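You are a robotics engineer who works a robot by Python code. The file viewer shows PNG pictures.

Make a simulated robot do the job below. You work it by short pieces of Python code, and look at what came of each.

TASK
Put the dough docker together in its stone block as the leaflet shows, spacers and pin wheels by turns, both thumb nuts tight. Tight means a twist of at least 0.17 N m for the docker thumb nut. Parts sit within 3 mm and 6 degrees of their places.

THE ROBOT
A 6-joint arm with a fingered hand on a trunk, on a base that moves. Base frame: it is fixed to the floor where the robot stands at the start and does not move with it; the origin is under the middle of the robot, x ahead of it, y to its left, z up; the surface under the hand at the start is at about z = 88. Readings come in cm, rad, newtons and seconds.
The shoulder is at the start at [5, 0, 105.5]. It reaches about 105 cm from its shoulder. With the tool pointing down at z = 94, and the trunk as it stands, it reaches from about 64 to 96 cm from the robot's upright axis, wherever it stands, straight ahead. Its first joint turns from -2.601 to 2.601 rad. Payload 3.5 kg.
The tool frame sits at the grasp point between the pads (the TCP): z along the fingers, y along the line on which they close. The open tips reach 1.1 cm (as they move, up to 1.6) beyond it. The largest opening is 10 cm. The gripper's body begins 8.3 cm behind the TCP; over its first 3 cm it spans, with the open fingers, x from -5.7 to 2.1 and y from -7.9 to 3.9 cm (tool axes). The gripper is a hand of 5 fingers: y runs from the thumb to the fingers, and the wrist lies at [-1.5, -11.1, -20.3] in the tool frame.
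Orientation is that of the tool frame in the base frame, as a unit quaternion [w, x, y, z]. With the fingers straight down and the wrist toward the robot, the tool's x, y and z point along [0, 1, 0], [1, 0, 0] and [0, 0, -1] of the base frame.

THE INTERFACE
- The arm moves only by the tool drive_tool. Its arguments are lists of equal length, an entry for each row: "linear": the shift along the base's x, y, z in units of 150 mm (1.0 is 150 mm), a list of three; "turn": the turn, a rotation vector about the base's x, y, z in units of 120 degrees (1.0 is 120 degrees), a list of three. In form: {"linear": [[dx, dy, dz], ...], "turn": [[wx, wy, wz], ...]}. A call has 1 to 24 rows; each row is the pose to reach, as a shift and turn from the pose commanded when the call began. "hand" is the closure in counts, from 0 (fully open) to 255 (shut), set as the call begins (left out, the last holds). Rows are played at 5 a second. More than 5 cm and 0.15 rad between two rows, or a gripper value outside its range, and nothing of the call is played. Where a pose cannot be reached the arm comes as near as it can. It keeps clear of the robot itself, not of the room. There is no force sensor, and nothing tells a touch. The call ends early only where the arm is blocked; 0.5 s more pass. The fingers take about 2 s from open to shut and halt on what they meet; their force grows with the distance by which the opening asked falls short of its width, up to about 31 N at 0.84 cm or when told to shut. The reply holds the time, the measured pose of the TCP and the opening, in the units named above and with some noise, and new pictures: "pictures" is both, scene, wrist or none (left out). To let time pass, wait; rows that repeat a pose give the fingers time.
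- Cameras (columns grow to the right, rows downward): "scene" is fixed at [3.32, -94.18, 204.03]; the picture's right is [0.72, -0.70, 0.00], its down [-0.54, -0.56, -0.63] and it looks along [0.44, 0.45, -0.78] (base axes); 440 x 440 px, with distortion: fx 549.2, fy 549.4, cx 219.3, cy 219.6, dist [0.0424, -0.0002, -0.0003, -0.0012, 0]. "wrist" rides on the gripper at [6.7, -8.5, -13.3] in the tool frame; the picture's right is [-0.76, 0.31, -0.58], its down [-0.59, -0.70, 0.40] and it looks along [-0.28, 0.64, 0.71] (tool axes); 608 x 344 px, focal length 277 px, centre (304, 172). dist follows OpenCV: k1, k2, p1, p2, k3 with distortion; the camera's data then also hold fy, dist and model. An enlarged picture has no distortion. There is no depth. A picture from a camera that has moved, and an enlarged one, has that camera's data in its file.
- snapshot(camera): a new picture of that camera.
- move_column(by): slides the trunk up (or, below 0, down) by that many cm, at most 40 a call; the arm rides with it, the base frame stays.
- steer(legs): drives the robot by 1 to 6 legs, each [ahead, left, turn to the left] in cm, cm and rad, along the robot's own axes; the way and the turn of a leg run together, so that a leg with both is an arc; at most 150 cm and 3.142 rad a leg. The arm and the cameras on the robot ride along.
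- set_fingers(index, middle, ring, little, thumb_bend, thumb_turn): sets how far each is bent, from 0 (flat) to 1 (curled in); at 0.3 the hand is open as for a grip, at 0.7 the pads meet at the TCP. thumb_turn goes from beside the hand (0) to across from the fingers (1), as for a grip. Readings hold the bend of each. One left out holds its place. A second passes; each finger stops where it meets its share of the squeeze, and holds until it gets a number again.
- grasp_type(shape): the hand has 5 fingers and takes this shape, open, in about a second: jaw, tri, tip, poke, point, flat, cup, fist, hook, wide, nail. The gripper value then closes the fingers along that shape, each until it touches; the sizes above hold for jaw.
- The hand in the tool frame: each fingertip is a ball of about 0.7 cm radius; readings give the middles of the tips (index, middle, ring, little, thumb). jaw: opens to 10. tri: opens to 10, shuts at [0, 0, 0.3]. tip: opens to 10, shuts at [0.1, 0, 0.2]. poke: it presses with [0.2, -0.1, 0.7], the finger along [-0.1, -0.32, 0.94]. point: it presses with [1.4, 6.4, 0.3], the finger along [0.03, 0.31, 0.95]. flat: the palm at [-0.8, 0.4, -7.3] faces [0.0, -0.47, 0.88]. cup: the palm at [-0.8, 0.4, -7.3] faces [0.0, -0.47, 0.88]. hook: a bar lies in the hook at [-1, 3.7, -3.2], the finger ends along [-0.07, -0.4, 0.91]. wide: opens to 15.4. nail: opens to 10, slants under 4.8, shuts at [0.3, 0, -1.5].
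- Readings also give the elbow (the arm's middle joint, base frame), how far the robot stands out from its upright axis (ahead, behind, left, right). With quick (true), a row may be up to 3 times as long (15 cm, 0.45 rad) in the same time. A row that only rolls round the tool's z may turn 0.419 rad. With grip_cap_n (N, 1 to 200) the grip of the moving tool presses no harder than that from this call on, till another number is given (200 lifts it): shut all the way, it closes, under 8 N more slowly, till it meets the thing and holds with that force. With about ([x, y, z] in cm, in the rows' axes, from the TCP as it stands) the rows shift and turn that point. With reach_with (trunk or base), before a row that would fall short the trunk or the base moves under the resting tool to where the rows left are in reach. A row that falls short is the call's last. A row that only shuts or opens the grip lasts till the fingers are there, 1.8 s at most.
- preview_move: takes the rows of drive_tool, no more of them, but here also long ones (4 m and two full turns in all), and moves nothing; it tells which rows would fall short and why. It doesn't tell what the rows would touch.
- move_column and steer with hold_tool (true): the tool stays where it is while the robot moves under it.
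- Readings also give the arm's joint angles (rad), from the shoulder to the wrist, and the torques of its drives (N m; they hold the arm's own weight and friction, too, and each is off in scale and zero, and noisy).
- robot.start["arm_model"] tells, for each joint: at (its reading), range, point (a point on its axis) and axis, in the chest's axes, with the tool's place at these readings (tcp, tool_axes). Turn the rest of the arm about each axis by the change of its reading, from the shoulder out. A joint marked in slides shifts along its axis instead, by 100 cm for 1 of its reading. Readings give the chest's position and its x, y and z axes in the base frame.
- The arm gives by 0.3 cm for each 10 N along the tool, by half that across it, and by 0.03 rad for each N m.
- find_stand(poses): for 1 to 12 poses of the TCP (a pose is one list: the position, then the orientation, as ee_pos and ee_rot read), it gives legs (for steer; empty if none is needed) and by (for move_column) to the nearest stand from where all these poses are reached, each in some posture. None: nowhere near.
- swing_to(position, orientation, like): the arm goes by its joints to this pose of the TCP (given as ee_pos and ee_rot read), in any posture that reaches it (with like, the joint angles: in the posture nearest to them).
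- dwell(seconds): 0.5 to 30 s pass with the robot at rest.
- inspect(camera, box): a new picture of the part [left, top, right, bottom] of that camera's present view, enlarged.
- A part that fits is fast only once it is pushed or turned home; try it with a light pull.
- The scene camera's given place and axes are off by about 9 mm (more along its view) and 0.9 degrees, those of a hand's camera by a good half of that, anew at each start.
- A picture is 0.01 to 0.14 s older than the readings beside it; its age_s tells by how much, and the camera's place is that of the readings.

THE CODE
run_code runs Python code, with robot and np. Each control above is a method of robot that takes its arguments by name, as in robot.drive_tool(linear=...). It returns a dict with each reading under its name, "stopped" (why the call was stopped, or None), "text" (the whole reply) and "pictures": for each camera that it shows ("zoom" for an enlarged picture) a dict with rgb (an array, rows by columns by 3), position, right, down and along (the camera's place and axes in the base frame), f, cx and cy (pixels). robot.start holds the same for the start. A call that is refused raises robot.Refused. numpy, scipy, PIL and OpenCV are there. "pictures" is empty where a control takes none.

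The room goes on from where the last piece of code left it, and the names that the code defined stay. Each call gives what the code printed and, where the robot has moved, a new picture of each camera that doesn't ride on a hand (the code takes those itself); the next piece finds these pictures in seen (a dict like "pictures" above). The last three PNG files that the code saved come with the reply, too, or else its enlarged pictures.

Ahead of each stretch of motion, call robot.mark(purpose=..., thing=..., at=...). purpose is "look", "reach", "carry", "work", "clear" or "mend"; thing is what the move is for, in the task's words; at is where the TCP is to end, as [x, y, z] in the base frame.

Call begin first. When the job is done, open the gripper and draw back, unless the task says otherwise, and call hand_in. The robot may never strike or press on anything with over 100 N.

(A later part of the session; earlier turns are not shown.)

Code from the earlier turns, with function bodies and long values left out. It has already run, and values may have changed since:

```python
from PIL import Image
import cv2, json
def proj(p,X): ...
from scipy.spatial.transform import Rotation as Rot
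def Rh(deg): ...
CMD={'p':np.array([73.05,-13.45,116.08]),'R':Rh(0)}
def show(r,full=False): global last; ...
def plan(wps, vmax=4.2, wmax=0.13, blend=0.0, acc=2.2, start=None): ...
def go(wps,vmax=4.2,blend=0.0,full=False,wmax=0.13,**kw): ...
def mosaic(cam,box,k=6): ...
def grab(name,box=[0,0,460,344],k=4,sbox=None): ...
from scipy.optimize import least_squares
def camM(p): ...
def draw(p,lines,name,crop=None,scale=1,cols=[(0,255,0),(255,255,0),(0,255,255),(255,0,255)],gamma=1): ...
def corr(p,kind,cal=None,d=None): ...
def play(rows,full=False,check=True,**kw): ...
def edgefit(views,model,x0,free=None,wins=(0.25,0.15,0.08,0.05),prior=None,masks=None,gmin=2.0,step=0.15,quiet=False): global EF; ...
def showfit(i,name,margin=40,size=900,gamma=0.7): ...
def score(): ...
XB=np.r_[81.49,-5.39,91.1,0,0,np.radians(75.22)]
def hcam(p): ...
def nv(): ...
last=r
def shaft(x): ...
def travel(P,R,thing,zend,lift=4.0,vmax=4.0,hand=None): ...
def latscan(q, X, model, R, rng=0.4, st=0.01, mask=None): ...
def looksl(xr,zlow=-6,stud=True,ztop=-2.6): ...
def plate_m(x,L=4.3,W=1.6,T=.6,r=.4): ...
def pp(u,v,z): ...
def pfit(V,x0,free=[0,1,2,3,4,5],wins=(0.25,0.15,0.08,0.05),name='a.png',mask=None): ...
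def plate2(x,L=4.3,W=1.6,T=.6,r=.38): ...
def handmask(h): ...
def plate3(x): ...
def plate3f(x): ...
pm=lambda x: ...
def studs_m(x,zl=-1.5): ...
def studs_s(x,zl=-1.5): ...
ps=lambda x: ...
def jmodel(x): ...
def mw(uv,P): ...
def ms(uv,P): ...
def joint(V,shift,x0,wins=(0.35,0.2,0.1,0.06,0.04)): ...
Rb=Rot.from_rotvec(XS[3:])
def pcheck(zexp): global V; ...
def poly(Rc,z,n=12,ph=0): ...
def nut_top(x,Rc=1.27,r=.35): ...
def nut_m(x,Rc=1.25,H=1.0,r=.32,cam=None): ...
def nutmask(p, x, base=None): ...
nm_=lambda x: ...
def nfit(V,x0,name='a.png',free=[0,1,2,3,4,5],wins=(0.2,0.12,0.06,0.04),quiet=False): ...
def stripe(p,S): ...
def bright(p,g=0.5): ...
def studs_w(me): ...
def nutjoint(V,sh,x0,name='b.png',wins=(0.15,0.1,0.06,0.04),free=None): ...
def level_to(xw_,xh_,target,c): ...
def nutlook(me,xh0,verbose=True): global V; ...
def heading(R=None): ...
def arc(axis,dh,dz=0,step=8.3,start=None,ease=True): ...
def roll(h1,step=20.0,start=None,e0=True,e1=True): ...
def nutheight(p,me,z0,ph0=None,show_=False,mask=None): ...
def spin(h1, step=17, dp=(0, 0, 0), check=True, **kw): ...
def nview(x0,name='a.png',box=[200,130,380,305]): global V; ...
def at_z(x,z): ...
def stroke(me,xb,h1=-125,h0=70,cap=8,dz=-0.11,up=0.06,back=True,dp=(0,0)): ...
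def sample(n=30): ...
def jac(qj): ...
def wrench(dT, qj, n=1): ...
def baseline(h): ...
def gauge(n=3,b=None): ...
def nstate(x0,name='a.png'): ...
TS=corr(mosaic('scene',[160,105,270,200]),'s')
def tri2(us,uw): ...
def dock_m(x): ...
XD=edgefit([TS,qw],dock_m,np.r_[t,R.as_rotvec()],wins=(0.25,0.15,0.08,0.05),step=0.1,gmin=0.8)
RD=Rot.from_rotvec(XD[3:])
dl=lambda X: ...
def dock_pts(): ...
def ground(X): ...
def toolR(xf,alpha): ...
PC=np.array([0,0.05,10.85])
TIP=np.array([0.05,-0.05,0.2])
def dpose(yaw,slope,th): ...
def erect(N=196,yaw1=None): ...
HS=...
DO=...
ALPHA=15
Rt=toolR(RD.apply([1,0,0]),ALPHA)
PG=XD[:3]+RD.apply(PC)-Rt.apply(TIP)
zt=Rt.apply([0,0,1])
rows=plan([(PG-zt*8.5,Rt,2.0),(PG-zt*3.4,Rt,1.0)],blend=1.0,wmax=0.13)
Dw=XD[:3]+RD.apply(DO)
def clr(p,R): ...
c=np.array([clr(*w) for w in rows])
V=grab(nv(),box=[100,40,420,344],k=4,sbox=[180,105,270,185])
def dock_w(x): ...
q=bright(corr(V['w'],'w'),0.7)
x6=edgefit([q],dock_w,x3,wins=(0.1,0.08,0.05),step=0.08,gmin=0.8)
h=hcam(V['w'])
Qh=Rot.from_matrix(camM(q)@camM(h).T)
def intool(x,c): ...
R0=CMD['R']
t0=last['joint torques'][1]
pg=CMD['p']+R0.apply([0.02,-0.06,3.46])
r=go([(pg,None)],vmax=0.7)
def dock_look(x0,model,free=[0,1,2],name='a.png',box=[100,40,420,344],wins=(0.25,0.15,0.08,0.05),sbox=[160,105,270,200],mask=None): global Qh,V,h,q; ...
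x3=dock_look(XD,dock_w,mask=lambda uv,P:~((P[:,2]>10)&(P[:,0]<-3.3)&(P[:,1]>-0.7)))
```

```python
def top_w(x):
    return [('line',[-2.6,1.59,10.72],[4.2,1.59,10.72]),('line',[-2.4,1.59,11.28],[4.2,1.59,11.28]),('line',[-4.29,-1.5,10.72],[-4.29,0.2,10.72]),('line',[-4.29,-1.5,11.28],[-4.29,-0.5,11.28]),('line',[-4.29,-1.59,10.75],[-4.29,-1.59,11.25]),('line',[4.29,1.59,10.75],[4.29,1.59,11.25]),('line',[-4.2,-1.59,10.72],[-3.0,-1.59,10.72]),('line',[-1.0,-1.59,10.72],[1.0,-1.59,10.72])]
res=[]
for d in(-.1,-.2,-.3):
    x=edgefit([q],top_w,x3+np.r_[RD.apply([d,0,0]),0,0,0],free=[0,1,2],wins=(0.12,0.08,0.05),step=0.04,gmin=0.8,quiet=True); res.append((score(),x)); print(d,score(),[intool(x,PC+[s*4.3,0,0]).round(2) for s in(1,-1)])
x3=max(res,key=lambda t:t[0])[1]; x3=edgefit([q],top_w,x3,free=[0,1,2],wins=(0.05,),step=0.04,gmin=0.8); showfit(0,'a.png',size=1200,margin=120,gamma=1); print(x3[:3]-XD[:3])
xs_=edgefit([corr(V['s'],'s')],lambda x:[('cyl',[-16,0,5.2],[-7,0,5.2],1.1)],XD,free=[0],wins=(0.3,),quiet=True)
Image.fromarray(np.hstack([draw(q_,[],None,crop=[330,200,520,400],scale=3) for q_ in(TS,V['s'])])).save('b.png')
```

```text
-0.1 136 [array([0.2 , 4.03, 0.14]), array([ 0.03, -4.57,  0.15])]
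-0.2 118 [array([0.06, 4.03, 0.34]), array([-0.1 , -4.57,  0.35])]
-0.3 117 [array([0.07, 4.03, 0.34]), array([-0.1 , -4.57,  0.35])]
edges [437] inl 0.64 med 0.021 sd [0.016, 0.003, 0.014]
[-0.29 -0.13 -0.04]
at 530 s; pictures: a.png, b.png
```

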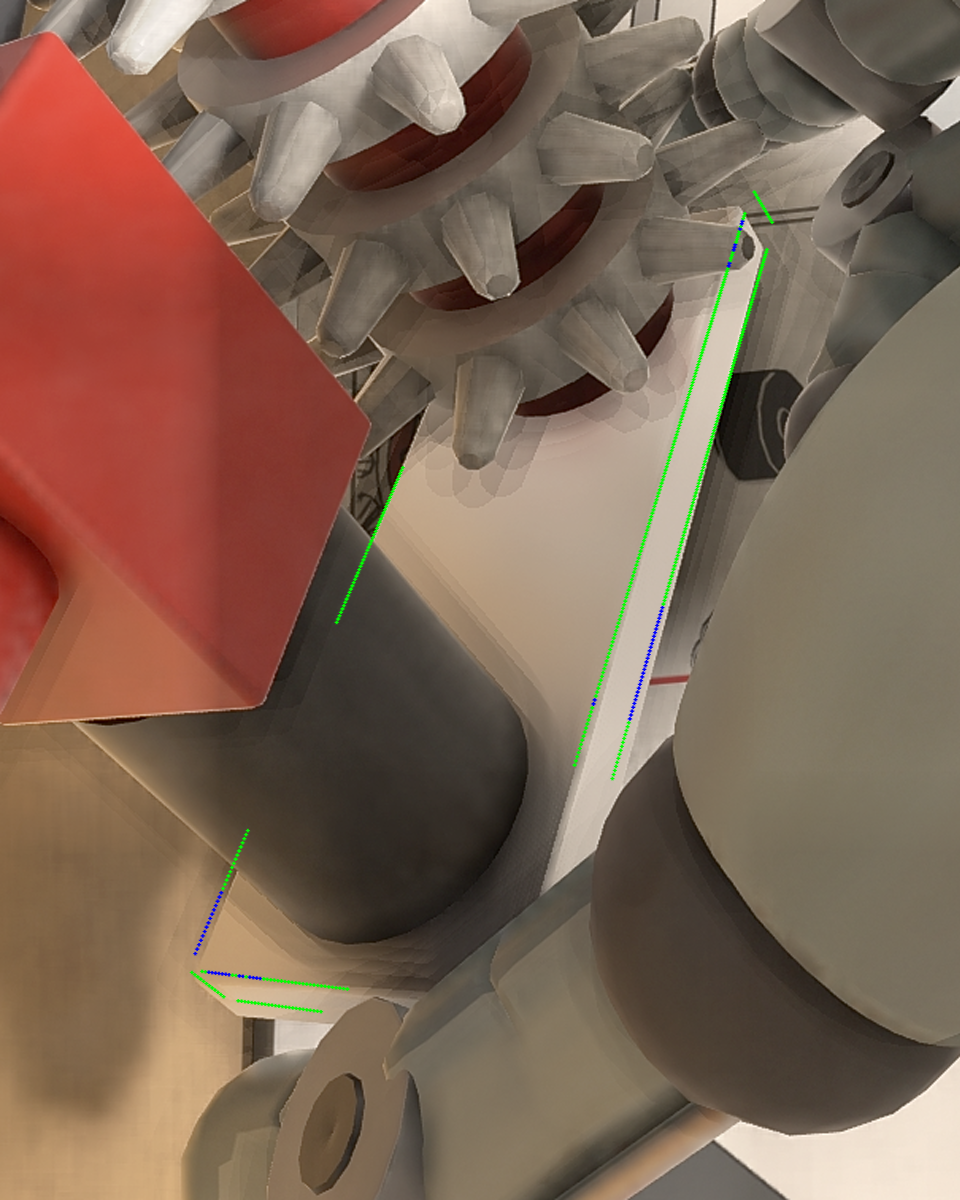

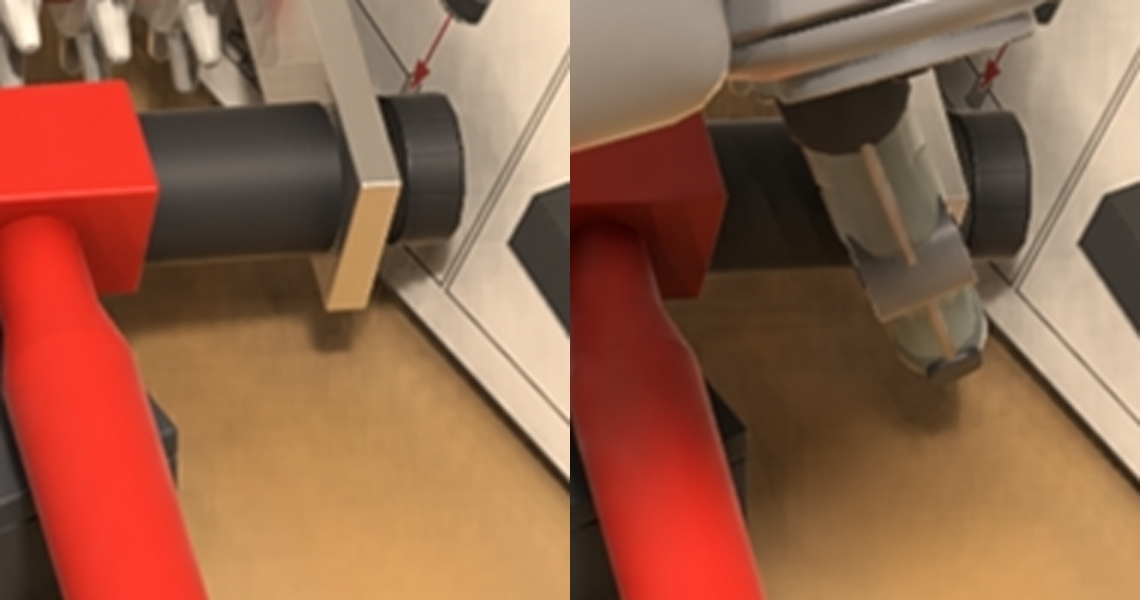

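```python
def all_w(x):
    return [('line',[-2.6,1.59,10.72],[3.8,1.59,10.72]),('line',[-2.4,1.59,11.28],[4.2,1.59,11.28]),('line',[-4.29,-1.5,11.28],[-4.29,-0.5,11.28]),('line',[-4.29,-1.59,10.75],[-4.29,-1.59,11.25]),('line',[4.29,1.59,10.75],[4.29,1.59,11.25]),('line',[-4.2,-1.59,10.72],[-3.3,-1.59,10.72]),('line',[0.5,-1.59,10.72],[1.8,-1.59,10.72]),
            ('line',[-3,1.59,-.02],[0.5,1.59,-.02]),('cyl',[-2.7,0,.6],[-2.7,0,3.0],1.24),('cyl',[-2.7,0,8.6],[-2.7,0,10.2],1.24),('cyl',[2.7,0,1.9],[2.7,0,2.5],1.15)]
res=[]; rng=np.random.default_rng(0)
for k in range(14):
    dR=Rot.from_rotvec(RD.apply([np.radians(1.2),0,0])+rng.normal(0,.012,3)); c=XD[:3]+RD.apply([0,0,5]); t=c+dR.apply(XD[:3]-c)+[-0.1,-0.12,-0.1]+rng.normal(0,.08,3)
    x=edgefit([q],all_w,np.r_[t,(dR*RD).as_rotvec()],wins=(0.2,0.12,0.08,0.05),step=0.06,gmin=0.8,quiet=True); res.append((score(),x))
res.sort(key=lambda t:-t[0])
for s,x in res[:5]: print(s,[intool(x,PC+[s_*4.3,0,0]).round(2) for s_ in(1,-1)],(Rot.from_rotvec(x[3:])*RD.inv()).as_rotvec(degrees=True).round(1))
x6=edgefit([q],all_w,res[0][1],wins=(0.05,),step=0.06,gmin=0.8); im=showfit(0,None,size=1300,margin=150,gamma=1); Image.fromarray(im).save('a.png')
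```

```text
262 [array([0.04, 4.02, 0.49]), array([-0.11, -4.58,  0.26])] [-0.6  1.9 -0.3]
261 [array([0.04, 4.02, 0.49]), array([-0.11, -4.58,  0.26])] [-0.6  1.9 -0.3]
261 [array([0.04, 4.02, 0.49]), array([-0.11, -4.58,  0.26])] [-0.6  1.9 -0.3]
261 [array([0.04, 4.02, 0.49]), array([-0.11, -4.58,  0.26])] [-0.6  1.9 -0.3]
261 [array([0.04, 4.02, 0.49]), array([-0.11, -4.58,  0.26])] [-0.6  1.9 -0.3]
edges [473] inl 0.77 med 0.01 sd [0.006, 0.007, 0.011, 0.001, 0.001, 0.001]
at 530 s; pictures: a.png
```

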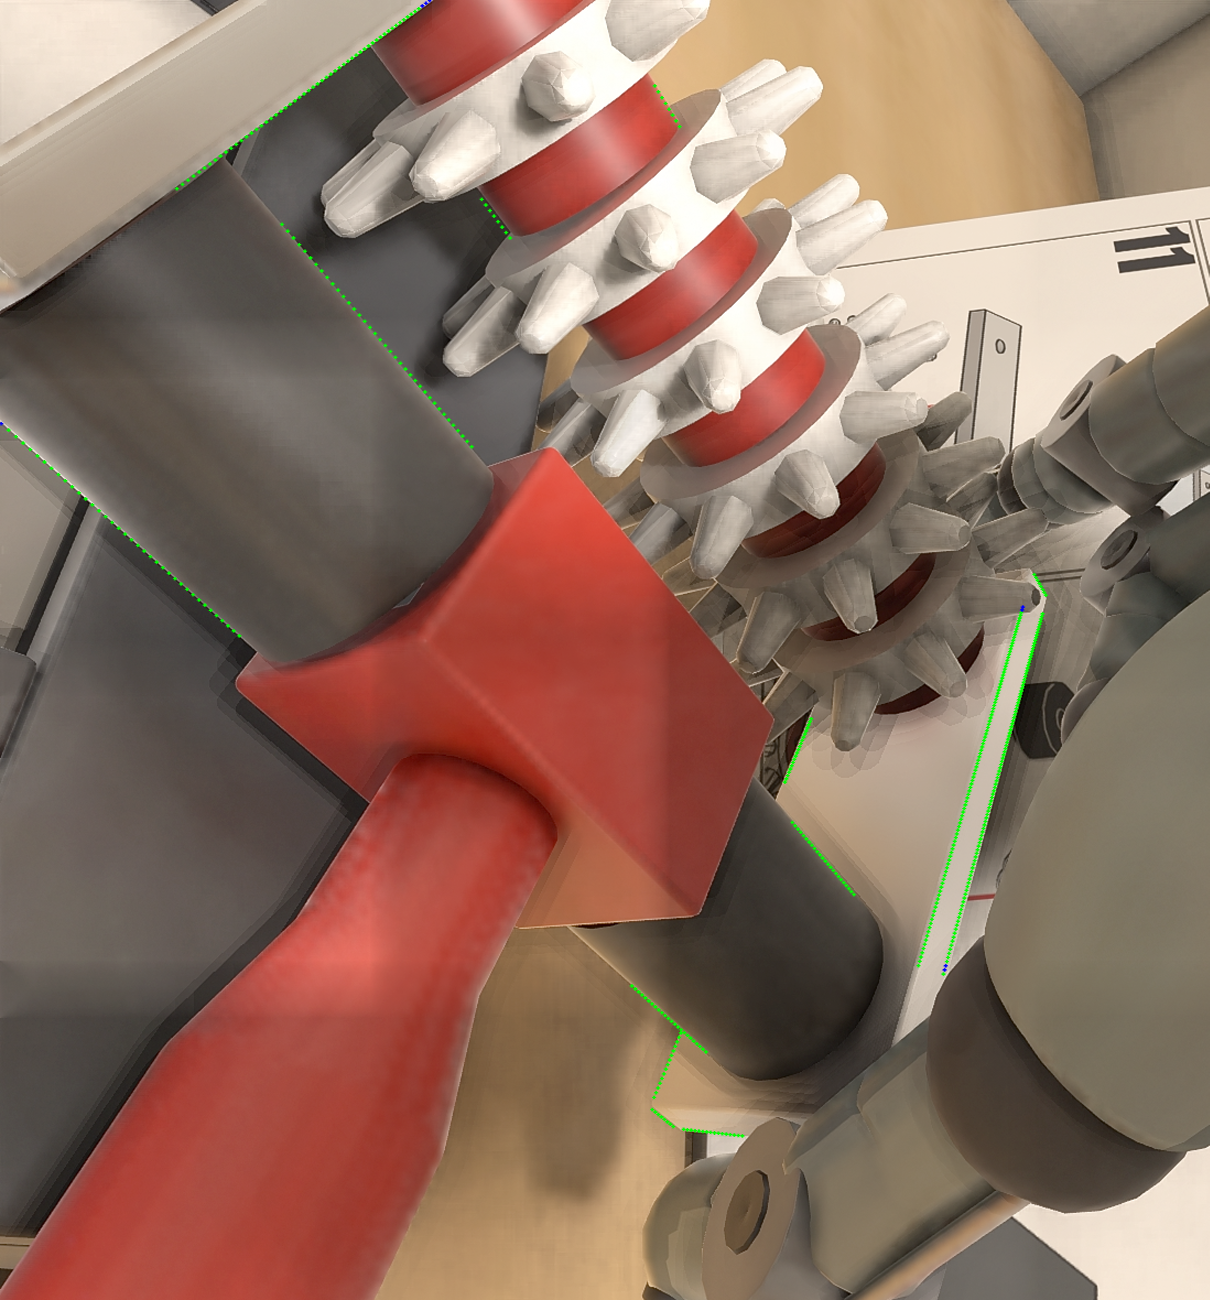

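```python
R0=CMD['R']; R1=R0*Rot.from_rotvec([np.radians(1.8),0,0]); print(R0.inv().apply(R1.apply([0,4.5,0])))
p1=CMD['p']+R0.apply([-0.12,-0.2,0.1]); t0=last['joint torques']
r=play([((CMD['p']+p1)/2,R0*Rot.from_rotvec([np.radians(.9),0,0])),(p1,R1)],hand=14); print(r['fingertips'][0],r['fingertips'][4],r['joint torques'])
def dock6(x0,model=all_w,n=5,name='a.png',box=[100,40,420,344],sbox=[160,105,270,200],mask=None,sd=(.08,.012)):
    global V,q,h,Qh
    V=grab(nv(),box=box,k=4,sbox=sbox); q=bright(corr(V['w'],'w'),0.7); h=hcam(V['w']); Qh=Rot.from_matrix(camM(q)@camM(h).T); res=[]; R_=Rot.from_rotvec(x0[3:])
    for k in range(n):
        dR=Rot.from_rotvec(rng.normal(0,sd[1],3)*(k>0)); c=x0[:3]+R_.apply(PC); t=c+dR.apply(x0[:3]-c)+rng.normal(0,sd[0],3)*(k>0)
        x=edgefit([q],model,np.r_[t,(dR*R_).as_rotvec()],wins=(0.2,0.12,0.08,0.05),step=0.06,gmin=0.8,quiet=True,masks=[mask]); res.append((score(),x,showfit(0,None,size=1000,margin=150,gamma=1)))
    s,x,im=max(res,key=lambda t:t[0]); Image.fromarray(im).save(name); draw(V['s'],[],'b.png',scale=1.5); report(x,s); return x
def report(x,s=0):
    f=np.array(last['fingertips']); R_=Rot.from_rotvec(x[3:]); e=R_.as_euler('ZYX',degrees=True)
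    tipsf=[R_.inv().apply(q['position']+Qh.apply(Rh(0).apply(f[i])-h['position'])-x[:3]).round(2) for i in(0,4)]
    print('score',s,'tips in docker axes',tipsf,'yaw %.1f slope %.1f elevation %.1f'%(e[0],-e[1],90-e[2]),'base',Rb.inv().apply(x[:3]-XB[:3]))
x7=dock6(x6)
```

```text
[0.   4.5  0.14]
t 530.6 pos [92.0, -11.12, 92.22] err [ 0.21  0.05 -0.14] rot(deg) [-0.01 -0.09 -0.66] w 9.54 stopped None
[0.08, 5.3, -0.02] [0.0, -5.46, 0.37] [-0.83, 20.33, 0.1, -4.36, 1.26, -0.01, -0.08]
score 280 tips in docker axes [array([ 5.55,  0.27, 10.9 ]), array([-5.19, -0.33, 11.36])] yaw 55.4 slope 6.1 elevation -9.9 base [ 0.32 -0.97  3.01]
at 531 s; pictures: scene, a.png, b.png
```

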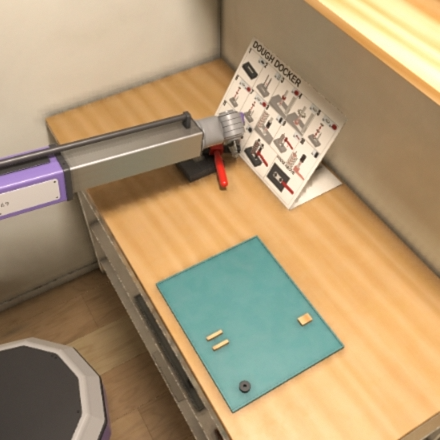

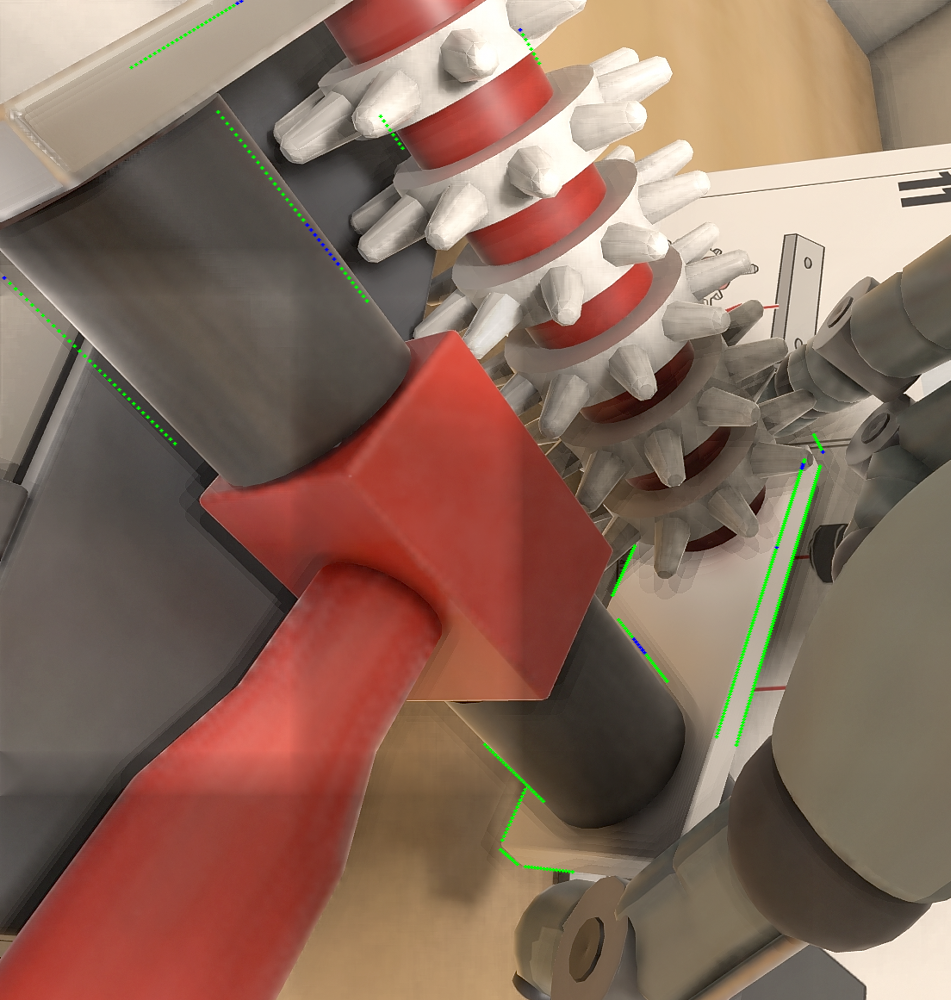

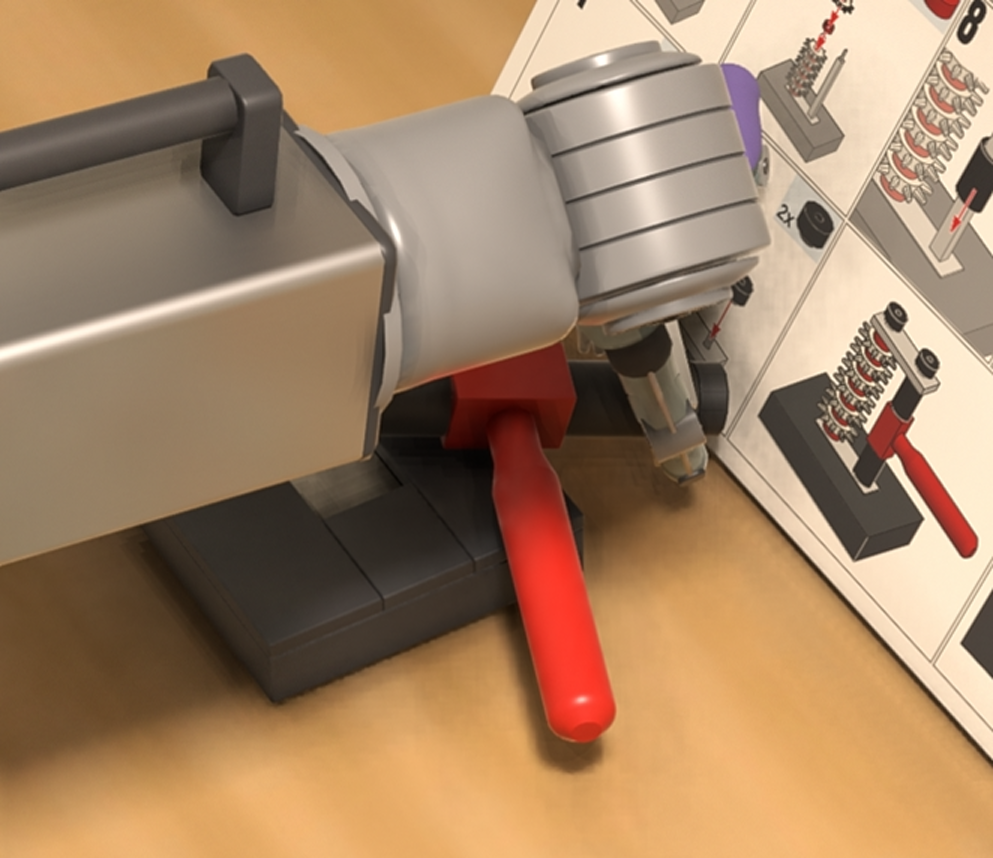

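```python
V=grab(nv(),box=[30,0,400,344],k=4); q=bright(corr(V['w'],'w'),0.7); h=hcam(V['w']); Qh=Rot.from_matrix(camM(q)@camM(h).T)
im=draw(q,[],None,scale=1); R_=Rot.from_rotvec(x7[3:])
CN=np.array([(-4.3,-1.6,10.7),(-4.3,-1.6,11.3),(4.3,1.6,11.3),(4.3,1.6,10.7),(-4.3,1.6,0),(-4.3,1.6,-.6),(4.3,1.6,0),(-4.3,-1.6,0),(-4.3,-1.6,-.6)])
uv=proj(q,x7[:3]+R_.apply(CN)); print(uv.round(0))
for k,u in enumerate(uv): cv2.circle(im,tuple(u.astype(int).tolist()),3,(0,255,0),-1)
Image.fromarray(im).save('a.png')
```

```text
[[ 857. 1144.]
 [ 882. 1166.]
 [1237.  687.]
 [1224.  661.]
 [ 276.  337.]
 [ 190.  247.]
 [ 868.  -23.]
 [  79.  461.]
 [   2.  394.]]
at 531 s; pictures: a.png
```

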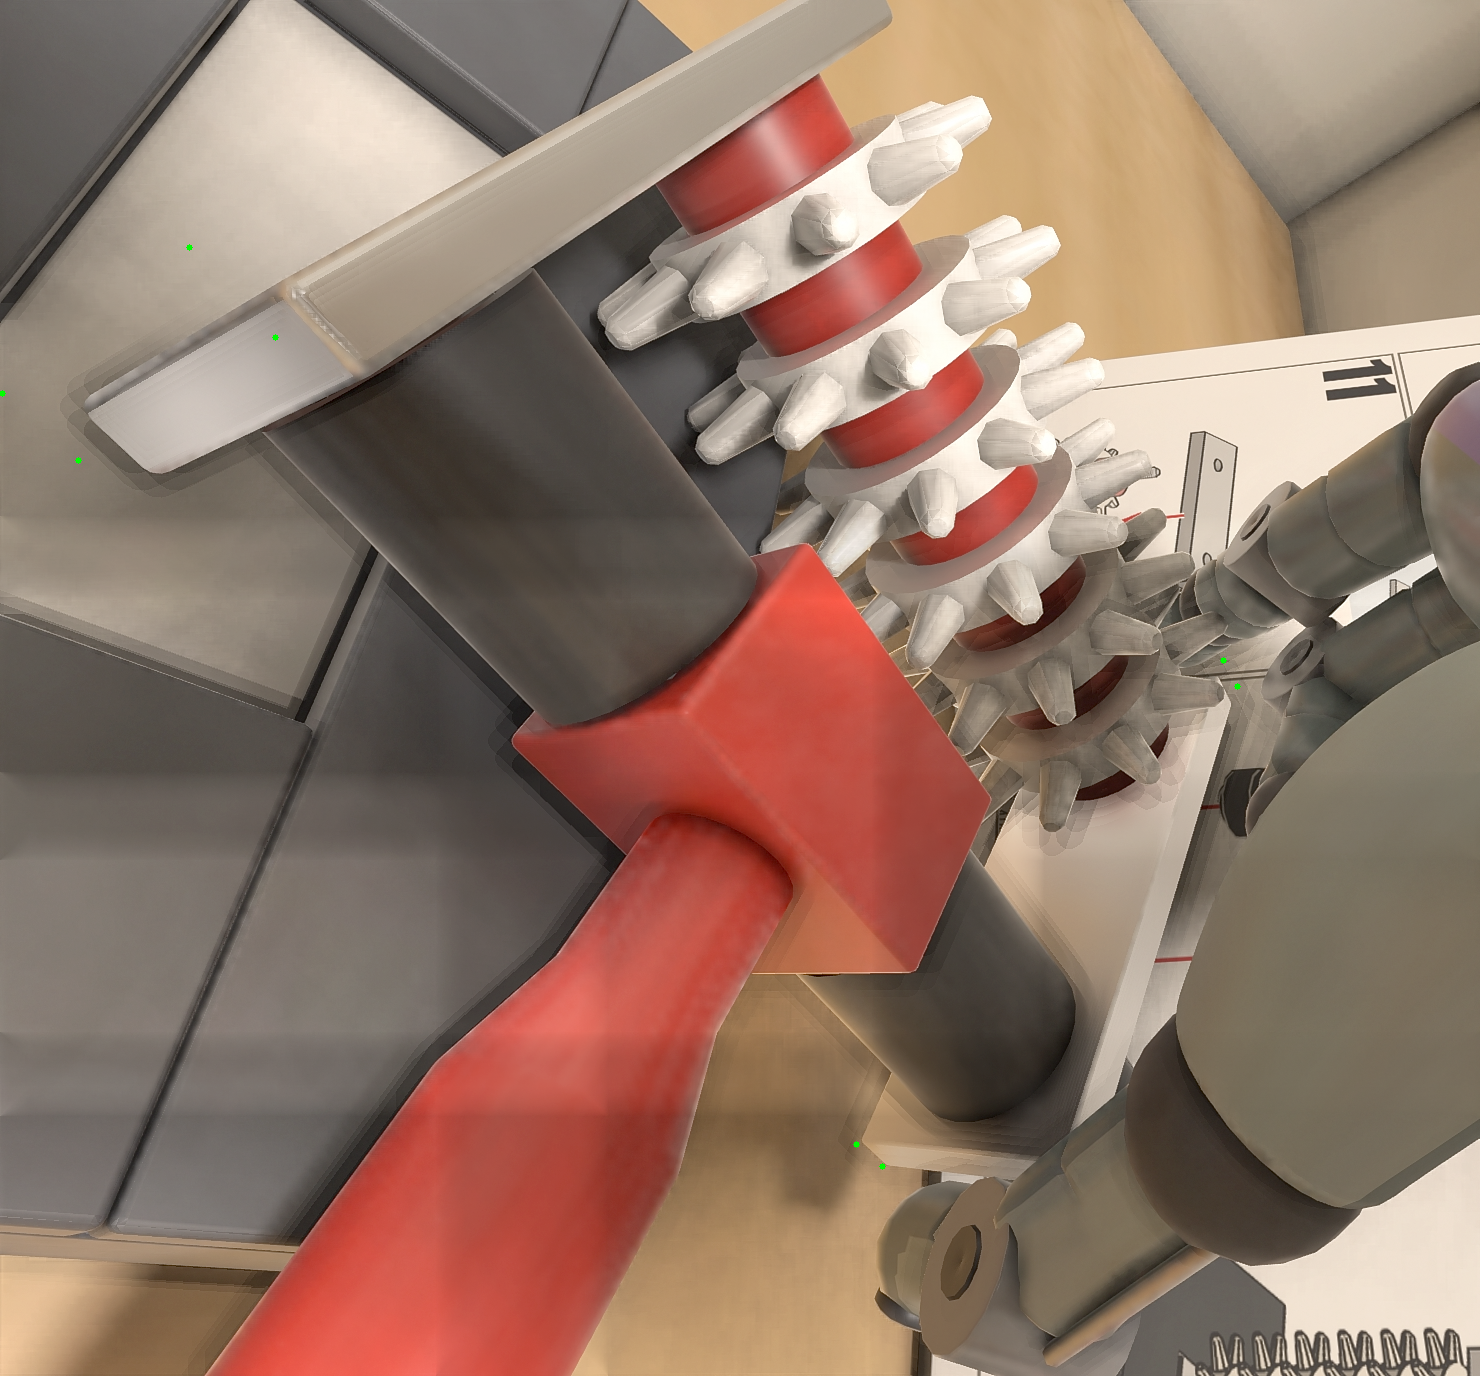

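```python
C3=np.array([(-4.3,-1.6,10.7),(-4.3,-1.6,11.3),(4.3,1.6,11.3),(-4.3,1.6,0),(-4.3,1.6,-.6),(4.3,1.6,0),(-4.3,-1.6,0),(-4.3,-1.6,-.6)]); U=np.array([(858,1141),(884,1166),(1230,701),(361,378),(284,288),(893,20),(156,477),(84,411)])
s_=least_squares(lambda x:(proj(q,x[:3]+Rot.from_rotvec(x[3:]).apply(C3))-U).ravel(),x7); print(s_.fun.round(0)); report(s_.x)
def all_w2(x):
    return [('line',[-2.6,1.59,10.72],[3.6,1.59,10.72]),('line',[-2.4,1.59,11.28],[4.2,1.59,11.28]),('line',[-4.29,-1.5,11.28],[-4.29,-0.7,11.28]),('line',[-4.29,-1.59,10.75],[-4.29,-1.59,11.25]),('line',[-4.2,-1.59,10.72],[-3.5,-1.59,10.72]),('line',[0.7,-1.59,10.72],[1.8,-1.59,10.72]),
            ('box',[0,0,-.3],[4.3,1.6,.3],.04)]
x8=edgefit([q],all_w2,s_.x,wins=(0.08,0.05),step=0.06,gmin=0.8); report(x8,score()); showfit(0,'a.png',size=1200,margin=100,gamma=1);
print([intool(x8,PC+[s_*4.3,0,0]).round(2) for s_ in(1,-1)])
```

```text
[ 2. -1. -1. -4.  1.  2. -1. -5.  2.  2.  2.  2. -4.  0. -0.  3.]
score 0 tips in docker axes [array([ 5.34,  0.63, 10.39]), array([-5.4 ,  0.01, 10.99])] yaw 54.7 slope 5.8 elevation -11.1 base [ 0.53 -1.48  2.84]
edges [604] inl 0.84 med 0.002 sd [0.004, 0.005, 0.01, 0.001, 0.001, 0.001]
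score 468 tips in docker axes [array([ 5.38,  0.59, 10.42]), array([-5.36, -0.04, 10.97])] yaw 55.1 slope 5.8 elevation -11.6 base [ 0.41 -1.46  2.97]
[array([-0.05,  4.2 ,  0.61]), array([ 0.06, -4.4 ,  0.28])]
at 531 s; pictures: a.png
```

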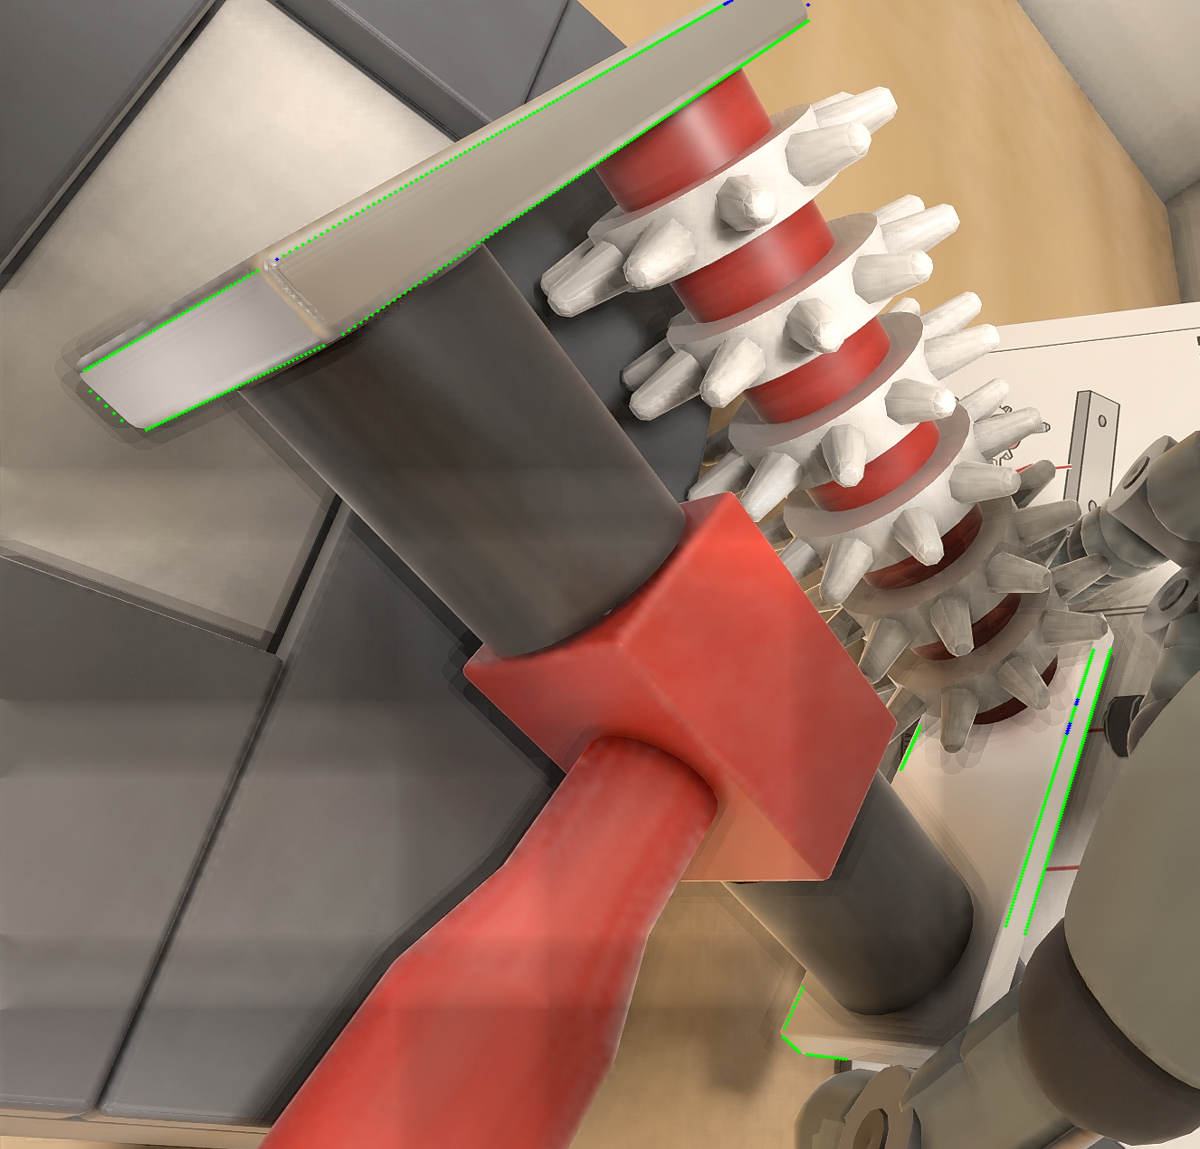

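```python
def pinch_pose(x,alpha,pc,ti=(0.1,4.8,0.1),tt=(0,-4.9,0.4)):
    # command pose that puts both tips on the line through pc along the docker's x, using the picture's own hand pose
    R_=Rot.from_rotvec(x[3:]); ti,tt=np.array(ti),np.array(tt); d=(ti-tt)/np.linalg.norm(ti-tt); Ra,_=Rot.align_vectors([[0,1,0]],[d]); Rn=toolR(R_.apply([1,0,0]),alpha)*Ra
    pn=x[:3]+R_.apply(pc)-Rn.apply((ti+tt)/2); Rv=Qh*Rh(0); pv=q['position']-Qh.apply(h['position'])
    return CMD['p']+(pn-pv),Rn*Rv.inv()*CMD['R']
PC=np.array([0,0.25,10.92]); p1,R1=pinch_pose(x8,7,PC); print(p1-CMD['p'],(R1*CMD['R'].inv()).as_rotvec(degrees=True))
X=p1+R1.apply(HS[:,:3]); R_=Rot.from_rotvec(x8[3:]); d0=dl(x8[:3]+R_.apply([2.7,-.3,12.46]))[0]; c=dl(X)-d0-HS[:,3]; print(np.c_[HS[np.argsort(c)[:4],:3],np.sort(c)[:4]])
r=play(plan([(p1,R1,0.3)],wmax=0.045)); print(r['fingertips'][0],r['fingertips'][4],r['joint torques'])
x9=dock6(x8,model=all_w2,box=[30,0,400,344],n=8,sd=(.12,.015))
```

```text
[ 0.18 -0.16 -0.  ] [ 1.57  8.68 -1.23]
[[ 0.    5.4   0.5  -0.19]
 [-4.7   2.   -5.    0.43]
 [ 0.    5.8  -1.    0.51]
 [-3.    2.5  -4.    0.92]]
t 531.8 pos [91.87, -11.28, 92.35] err [-0.1   0.05 -0.  ] rot(deg) [-0.23 -1.19 -0.54] w 9.37 stopped None
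[0.02, 5.29, 0.02] [-0.02, -5.48, 0.24] [-0.2, 20.58, -0.34, -3.86, 1.12, -0.1, -0.08]
score 401 tips in docker axes [array([ 5.28,  0.4 , 10.87]), array([-5.49,  0.31, 10.81])] yaw 55.1 slope 5.4 elevation -9.9 base [ 0.55 -1.52  2.6 ]
at 532 s; pictures: scene, a.png, b.png
```

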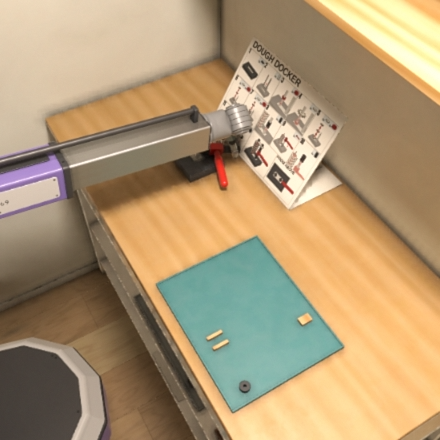

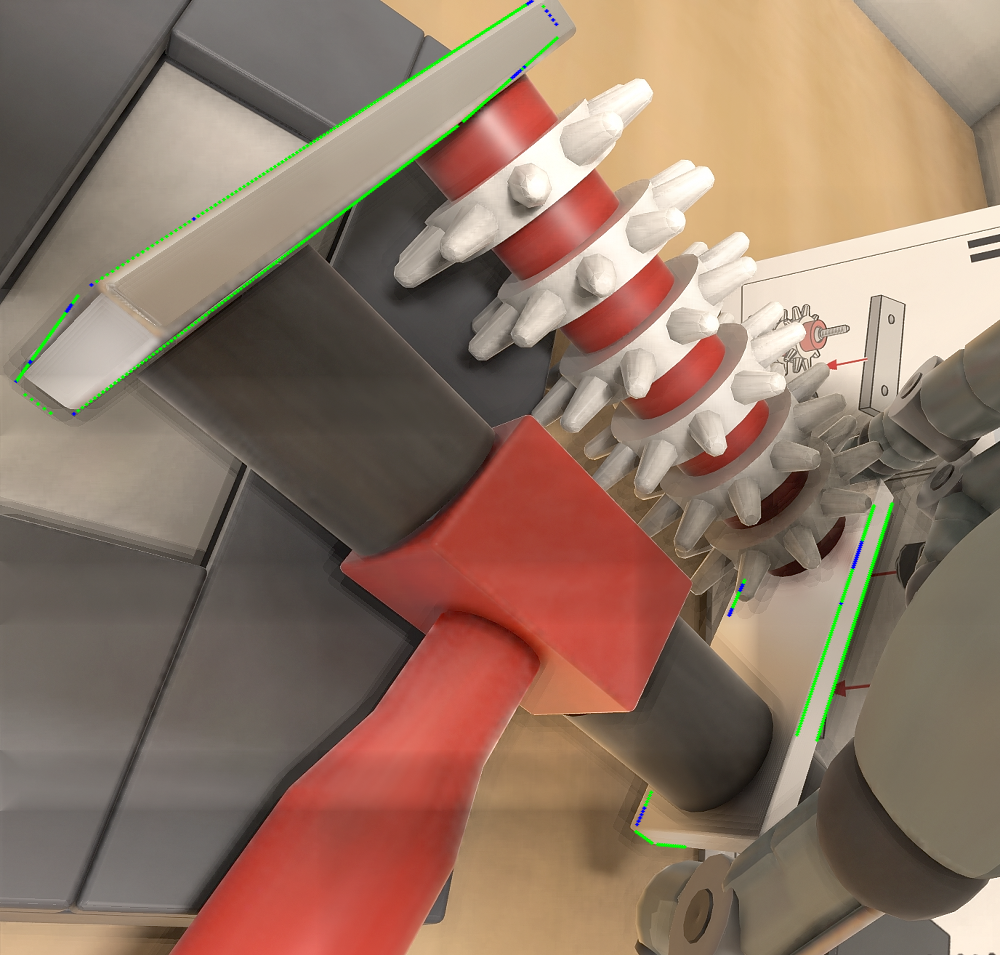

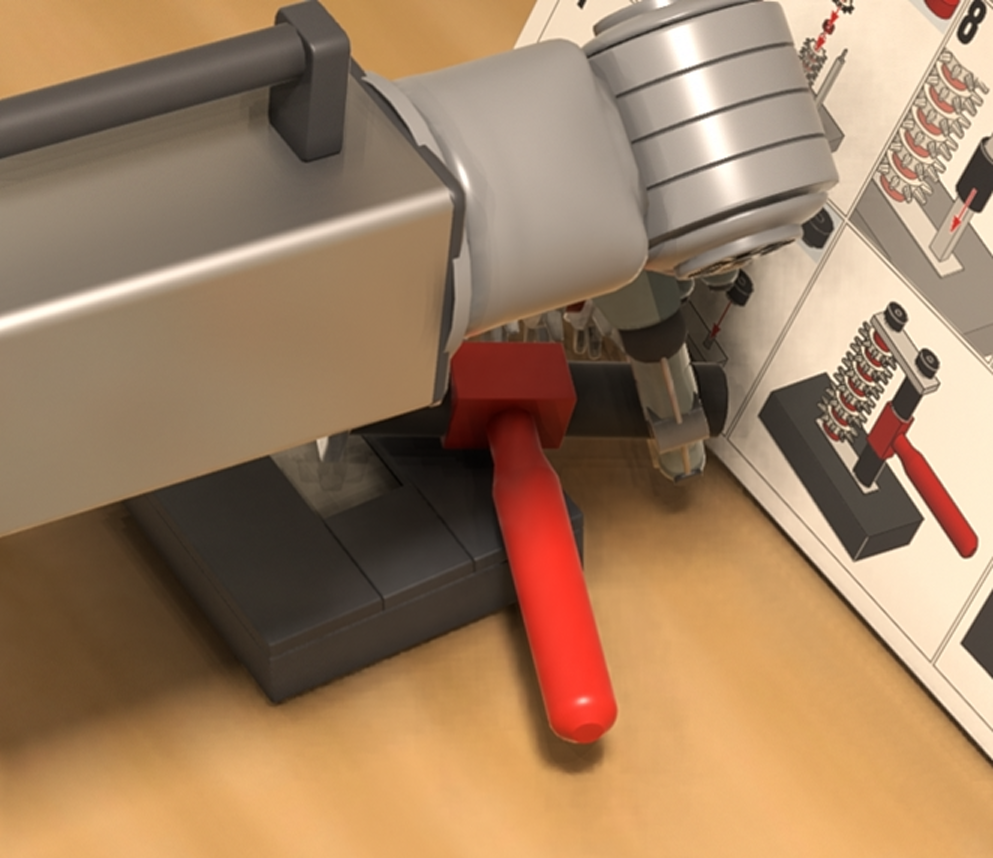

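```python
t0=last['joint torques']
r=play([(CMD['p']+CMD['R'].apply([-0.04,-0.03,0.05]),CMD['R'])]*7,hand=255,grip_cap_n=18,check=False); print(r['fingertips'][0],r['fingertips'][4],r['joint torques'],t0)
def all_w3(x):
    return [('line',[-2.6,1.59,10.72],[3.6,1.59,10.72]),('line',[-2.4,1.59,11.28],[4.2,1.59,11.28]),('line',[4.29,1.59,10.85],[4.29,1.59,11.25]),('line',[-4.2,-1.59,10.72],[-3.5,-1.59,10.72]),('line',[0.7,-1.59,10.72],[1.8,-1.59,10.72]),
            ('line',[-4.2,1.59,-.02],[4.2,1.59,-.02]),('line',[4.29,1.59,-.45],[4.29,1.59,-.05]),('line',[-4.29,1.5,-.02],[-4.29,-1.5,-.02]),('line',[-4.29,-1.59,-.45],[-4.29,-1.59,-.05]),('cyl',[-2.7,0,.8],[-2.7,0,3.0],1.24),('cyl',[-2.7,0,8.6],[-2.7,0,10.2],1.24)]
x10=dock6(x8,model=all_w3,box=[30,0,400,344],n=14,sd=(.12,.02))
```

```text
t 534.3 pos [91.92, -11.31, 92.32] err [-0.07  0.07  0.01] rot(deg) [-0.23 -1.19 -0.54] w 3.0 stopped None
[0.22, 1.12, 0.25] [0.14, -1.14, -0.19] [-1.32, 19.04, 0.27, -3.45, 1.14, -0.2, 0.0] [-0.2, 20.58, -0.34, -3.86, 1.12, -0.1, -0.08]
score 120 tips in docker axes [array([ 0.87,  0.12, 10.97]), array([-1.34,  0.74, 10.7 ])] yaw 57.8 slope 10.2 elevation -13.2 base [-0.07 -1.18  3.34]
at 538 s; pictures: scene, a.png, b.png
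```

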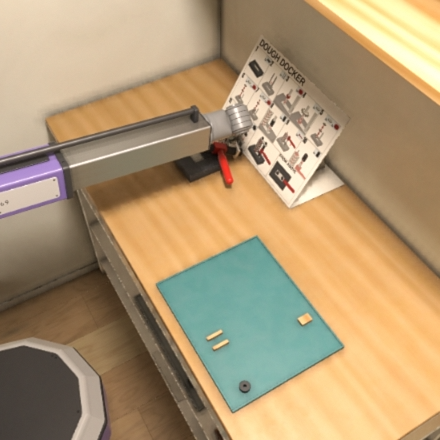

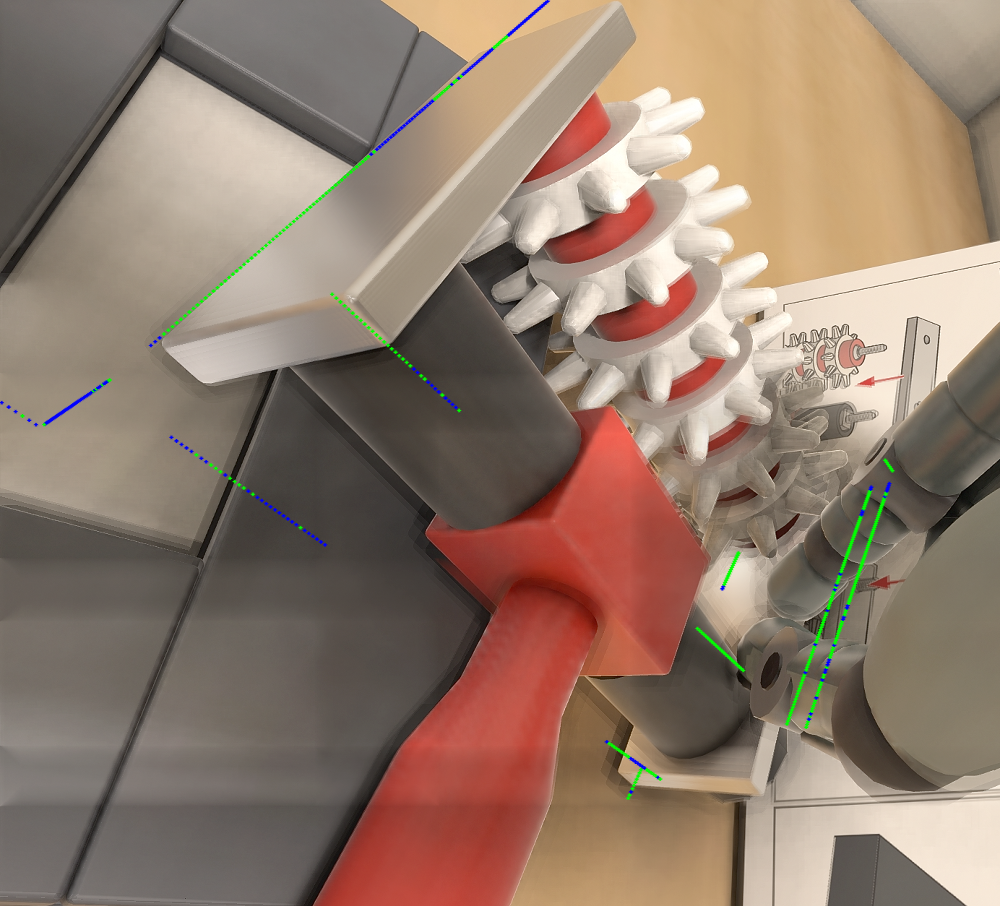

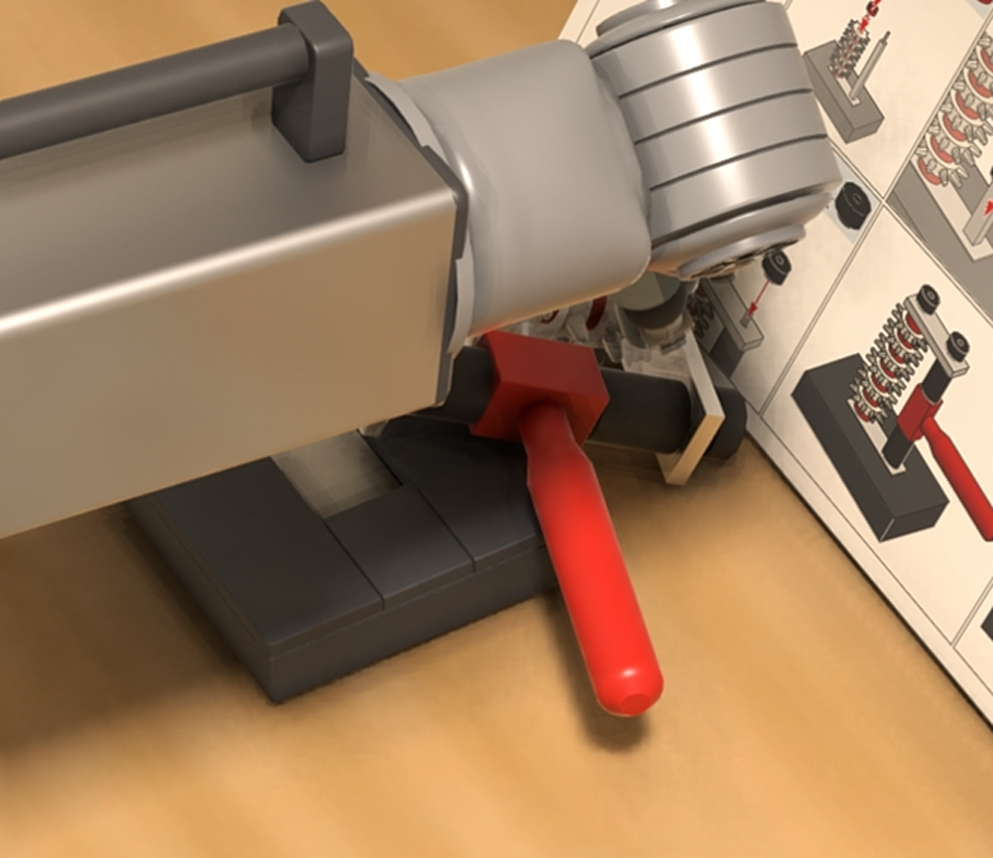

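```python
TS2=corr(mosaic('scene',[170,110,270,200]),'s'); draw(TS2,[],'b.png',scale=1.8)
V=grab(nv(),box=[30,0,400,344],k=4); q=bright(corr(V['w'],'w'),0.7); h=hcam(V['w']); Qh=Rot.from_matrix(camM(q)@camM(h).T); draw(q,[],'a.png',scale=1)
p=mosaic('scene',[150,30,360,230],3); draw(p,[],'c.png',scale=1.6); pc=corr(p,'s'); r=robot.dwell(seconds=0.5); show(r); print(r['fingertips'],r['joint torques'])
```

```text
t 539.4 pos [91.95, -11.38, 92.31] err [-0.04  0.    0.  ] rot(deg) [-0.23 -1.19 -0.54] w 0.0 stopped None
[[0.41, -0.68, -0.4], [-0.94, -1.28, -4.06], [-2.27, -1.83, -4.77], [-3.16, -1.76, -5.38], [-0.52, 0.5, -0.18]] [-0.04, 20.66, -0.28, -3.55, 1.27, 0.04, -0.08]
at 539 s; pictures: scene, b.png, a.png, c.png
```

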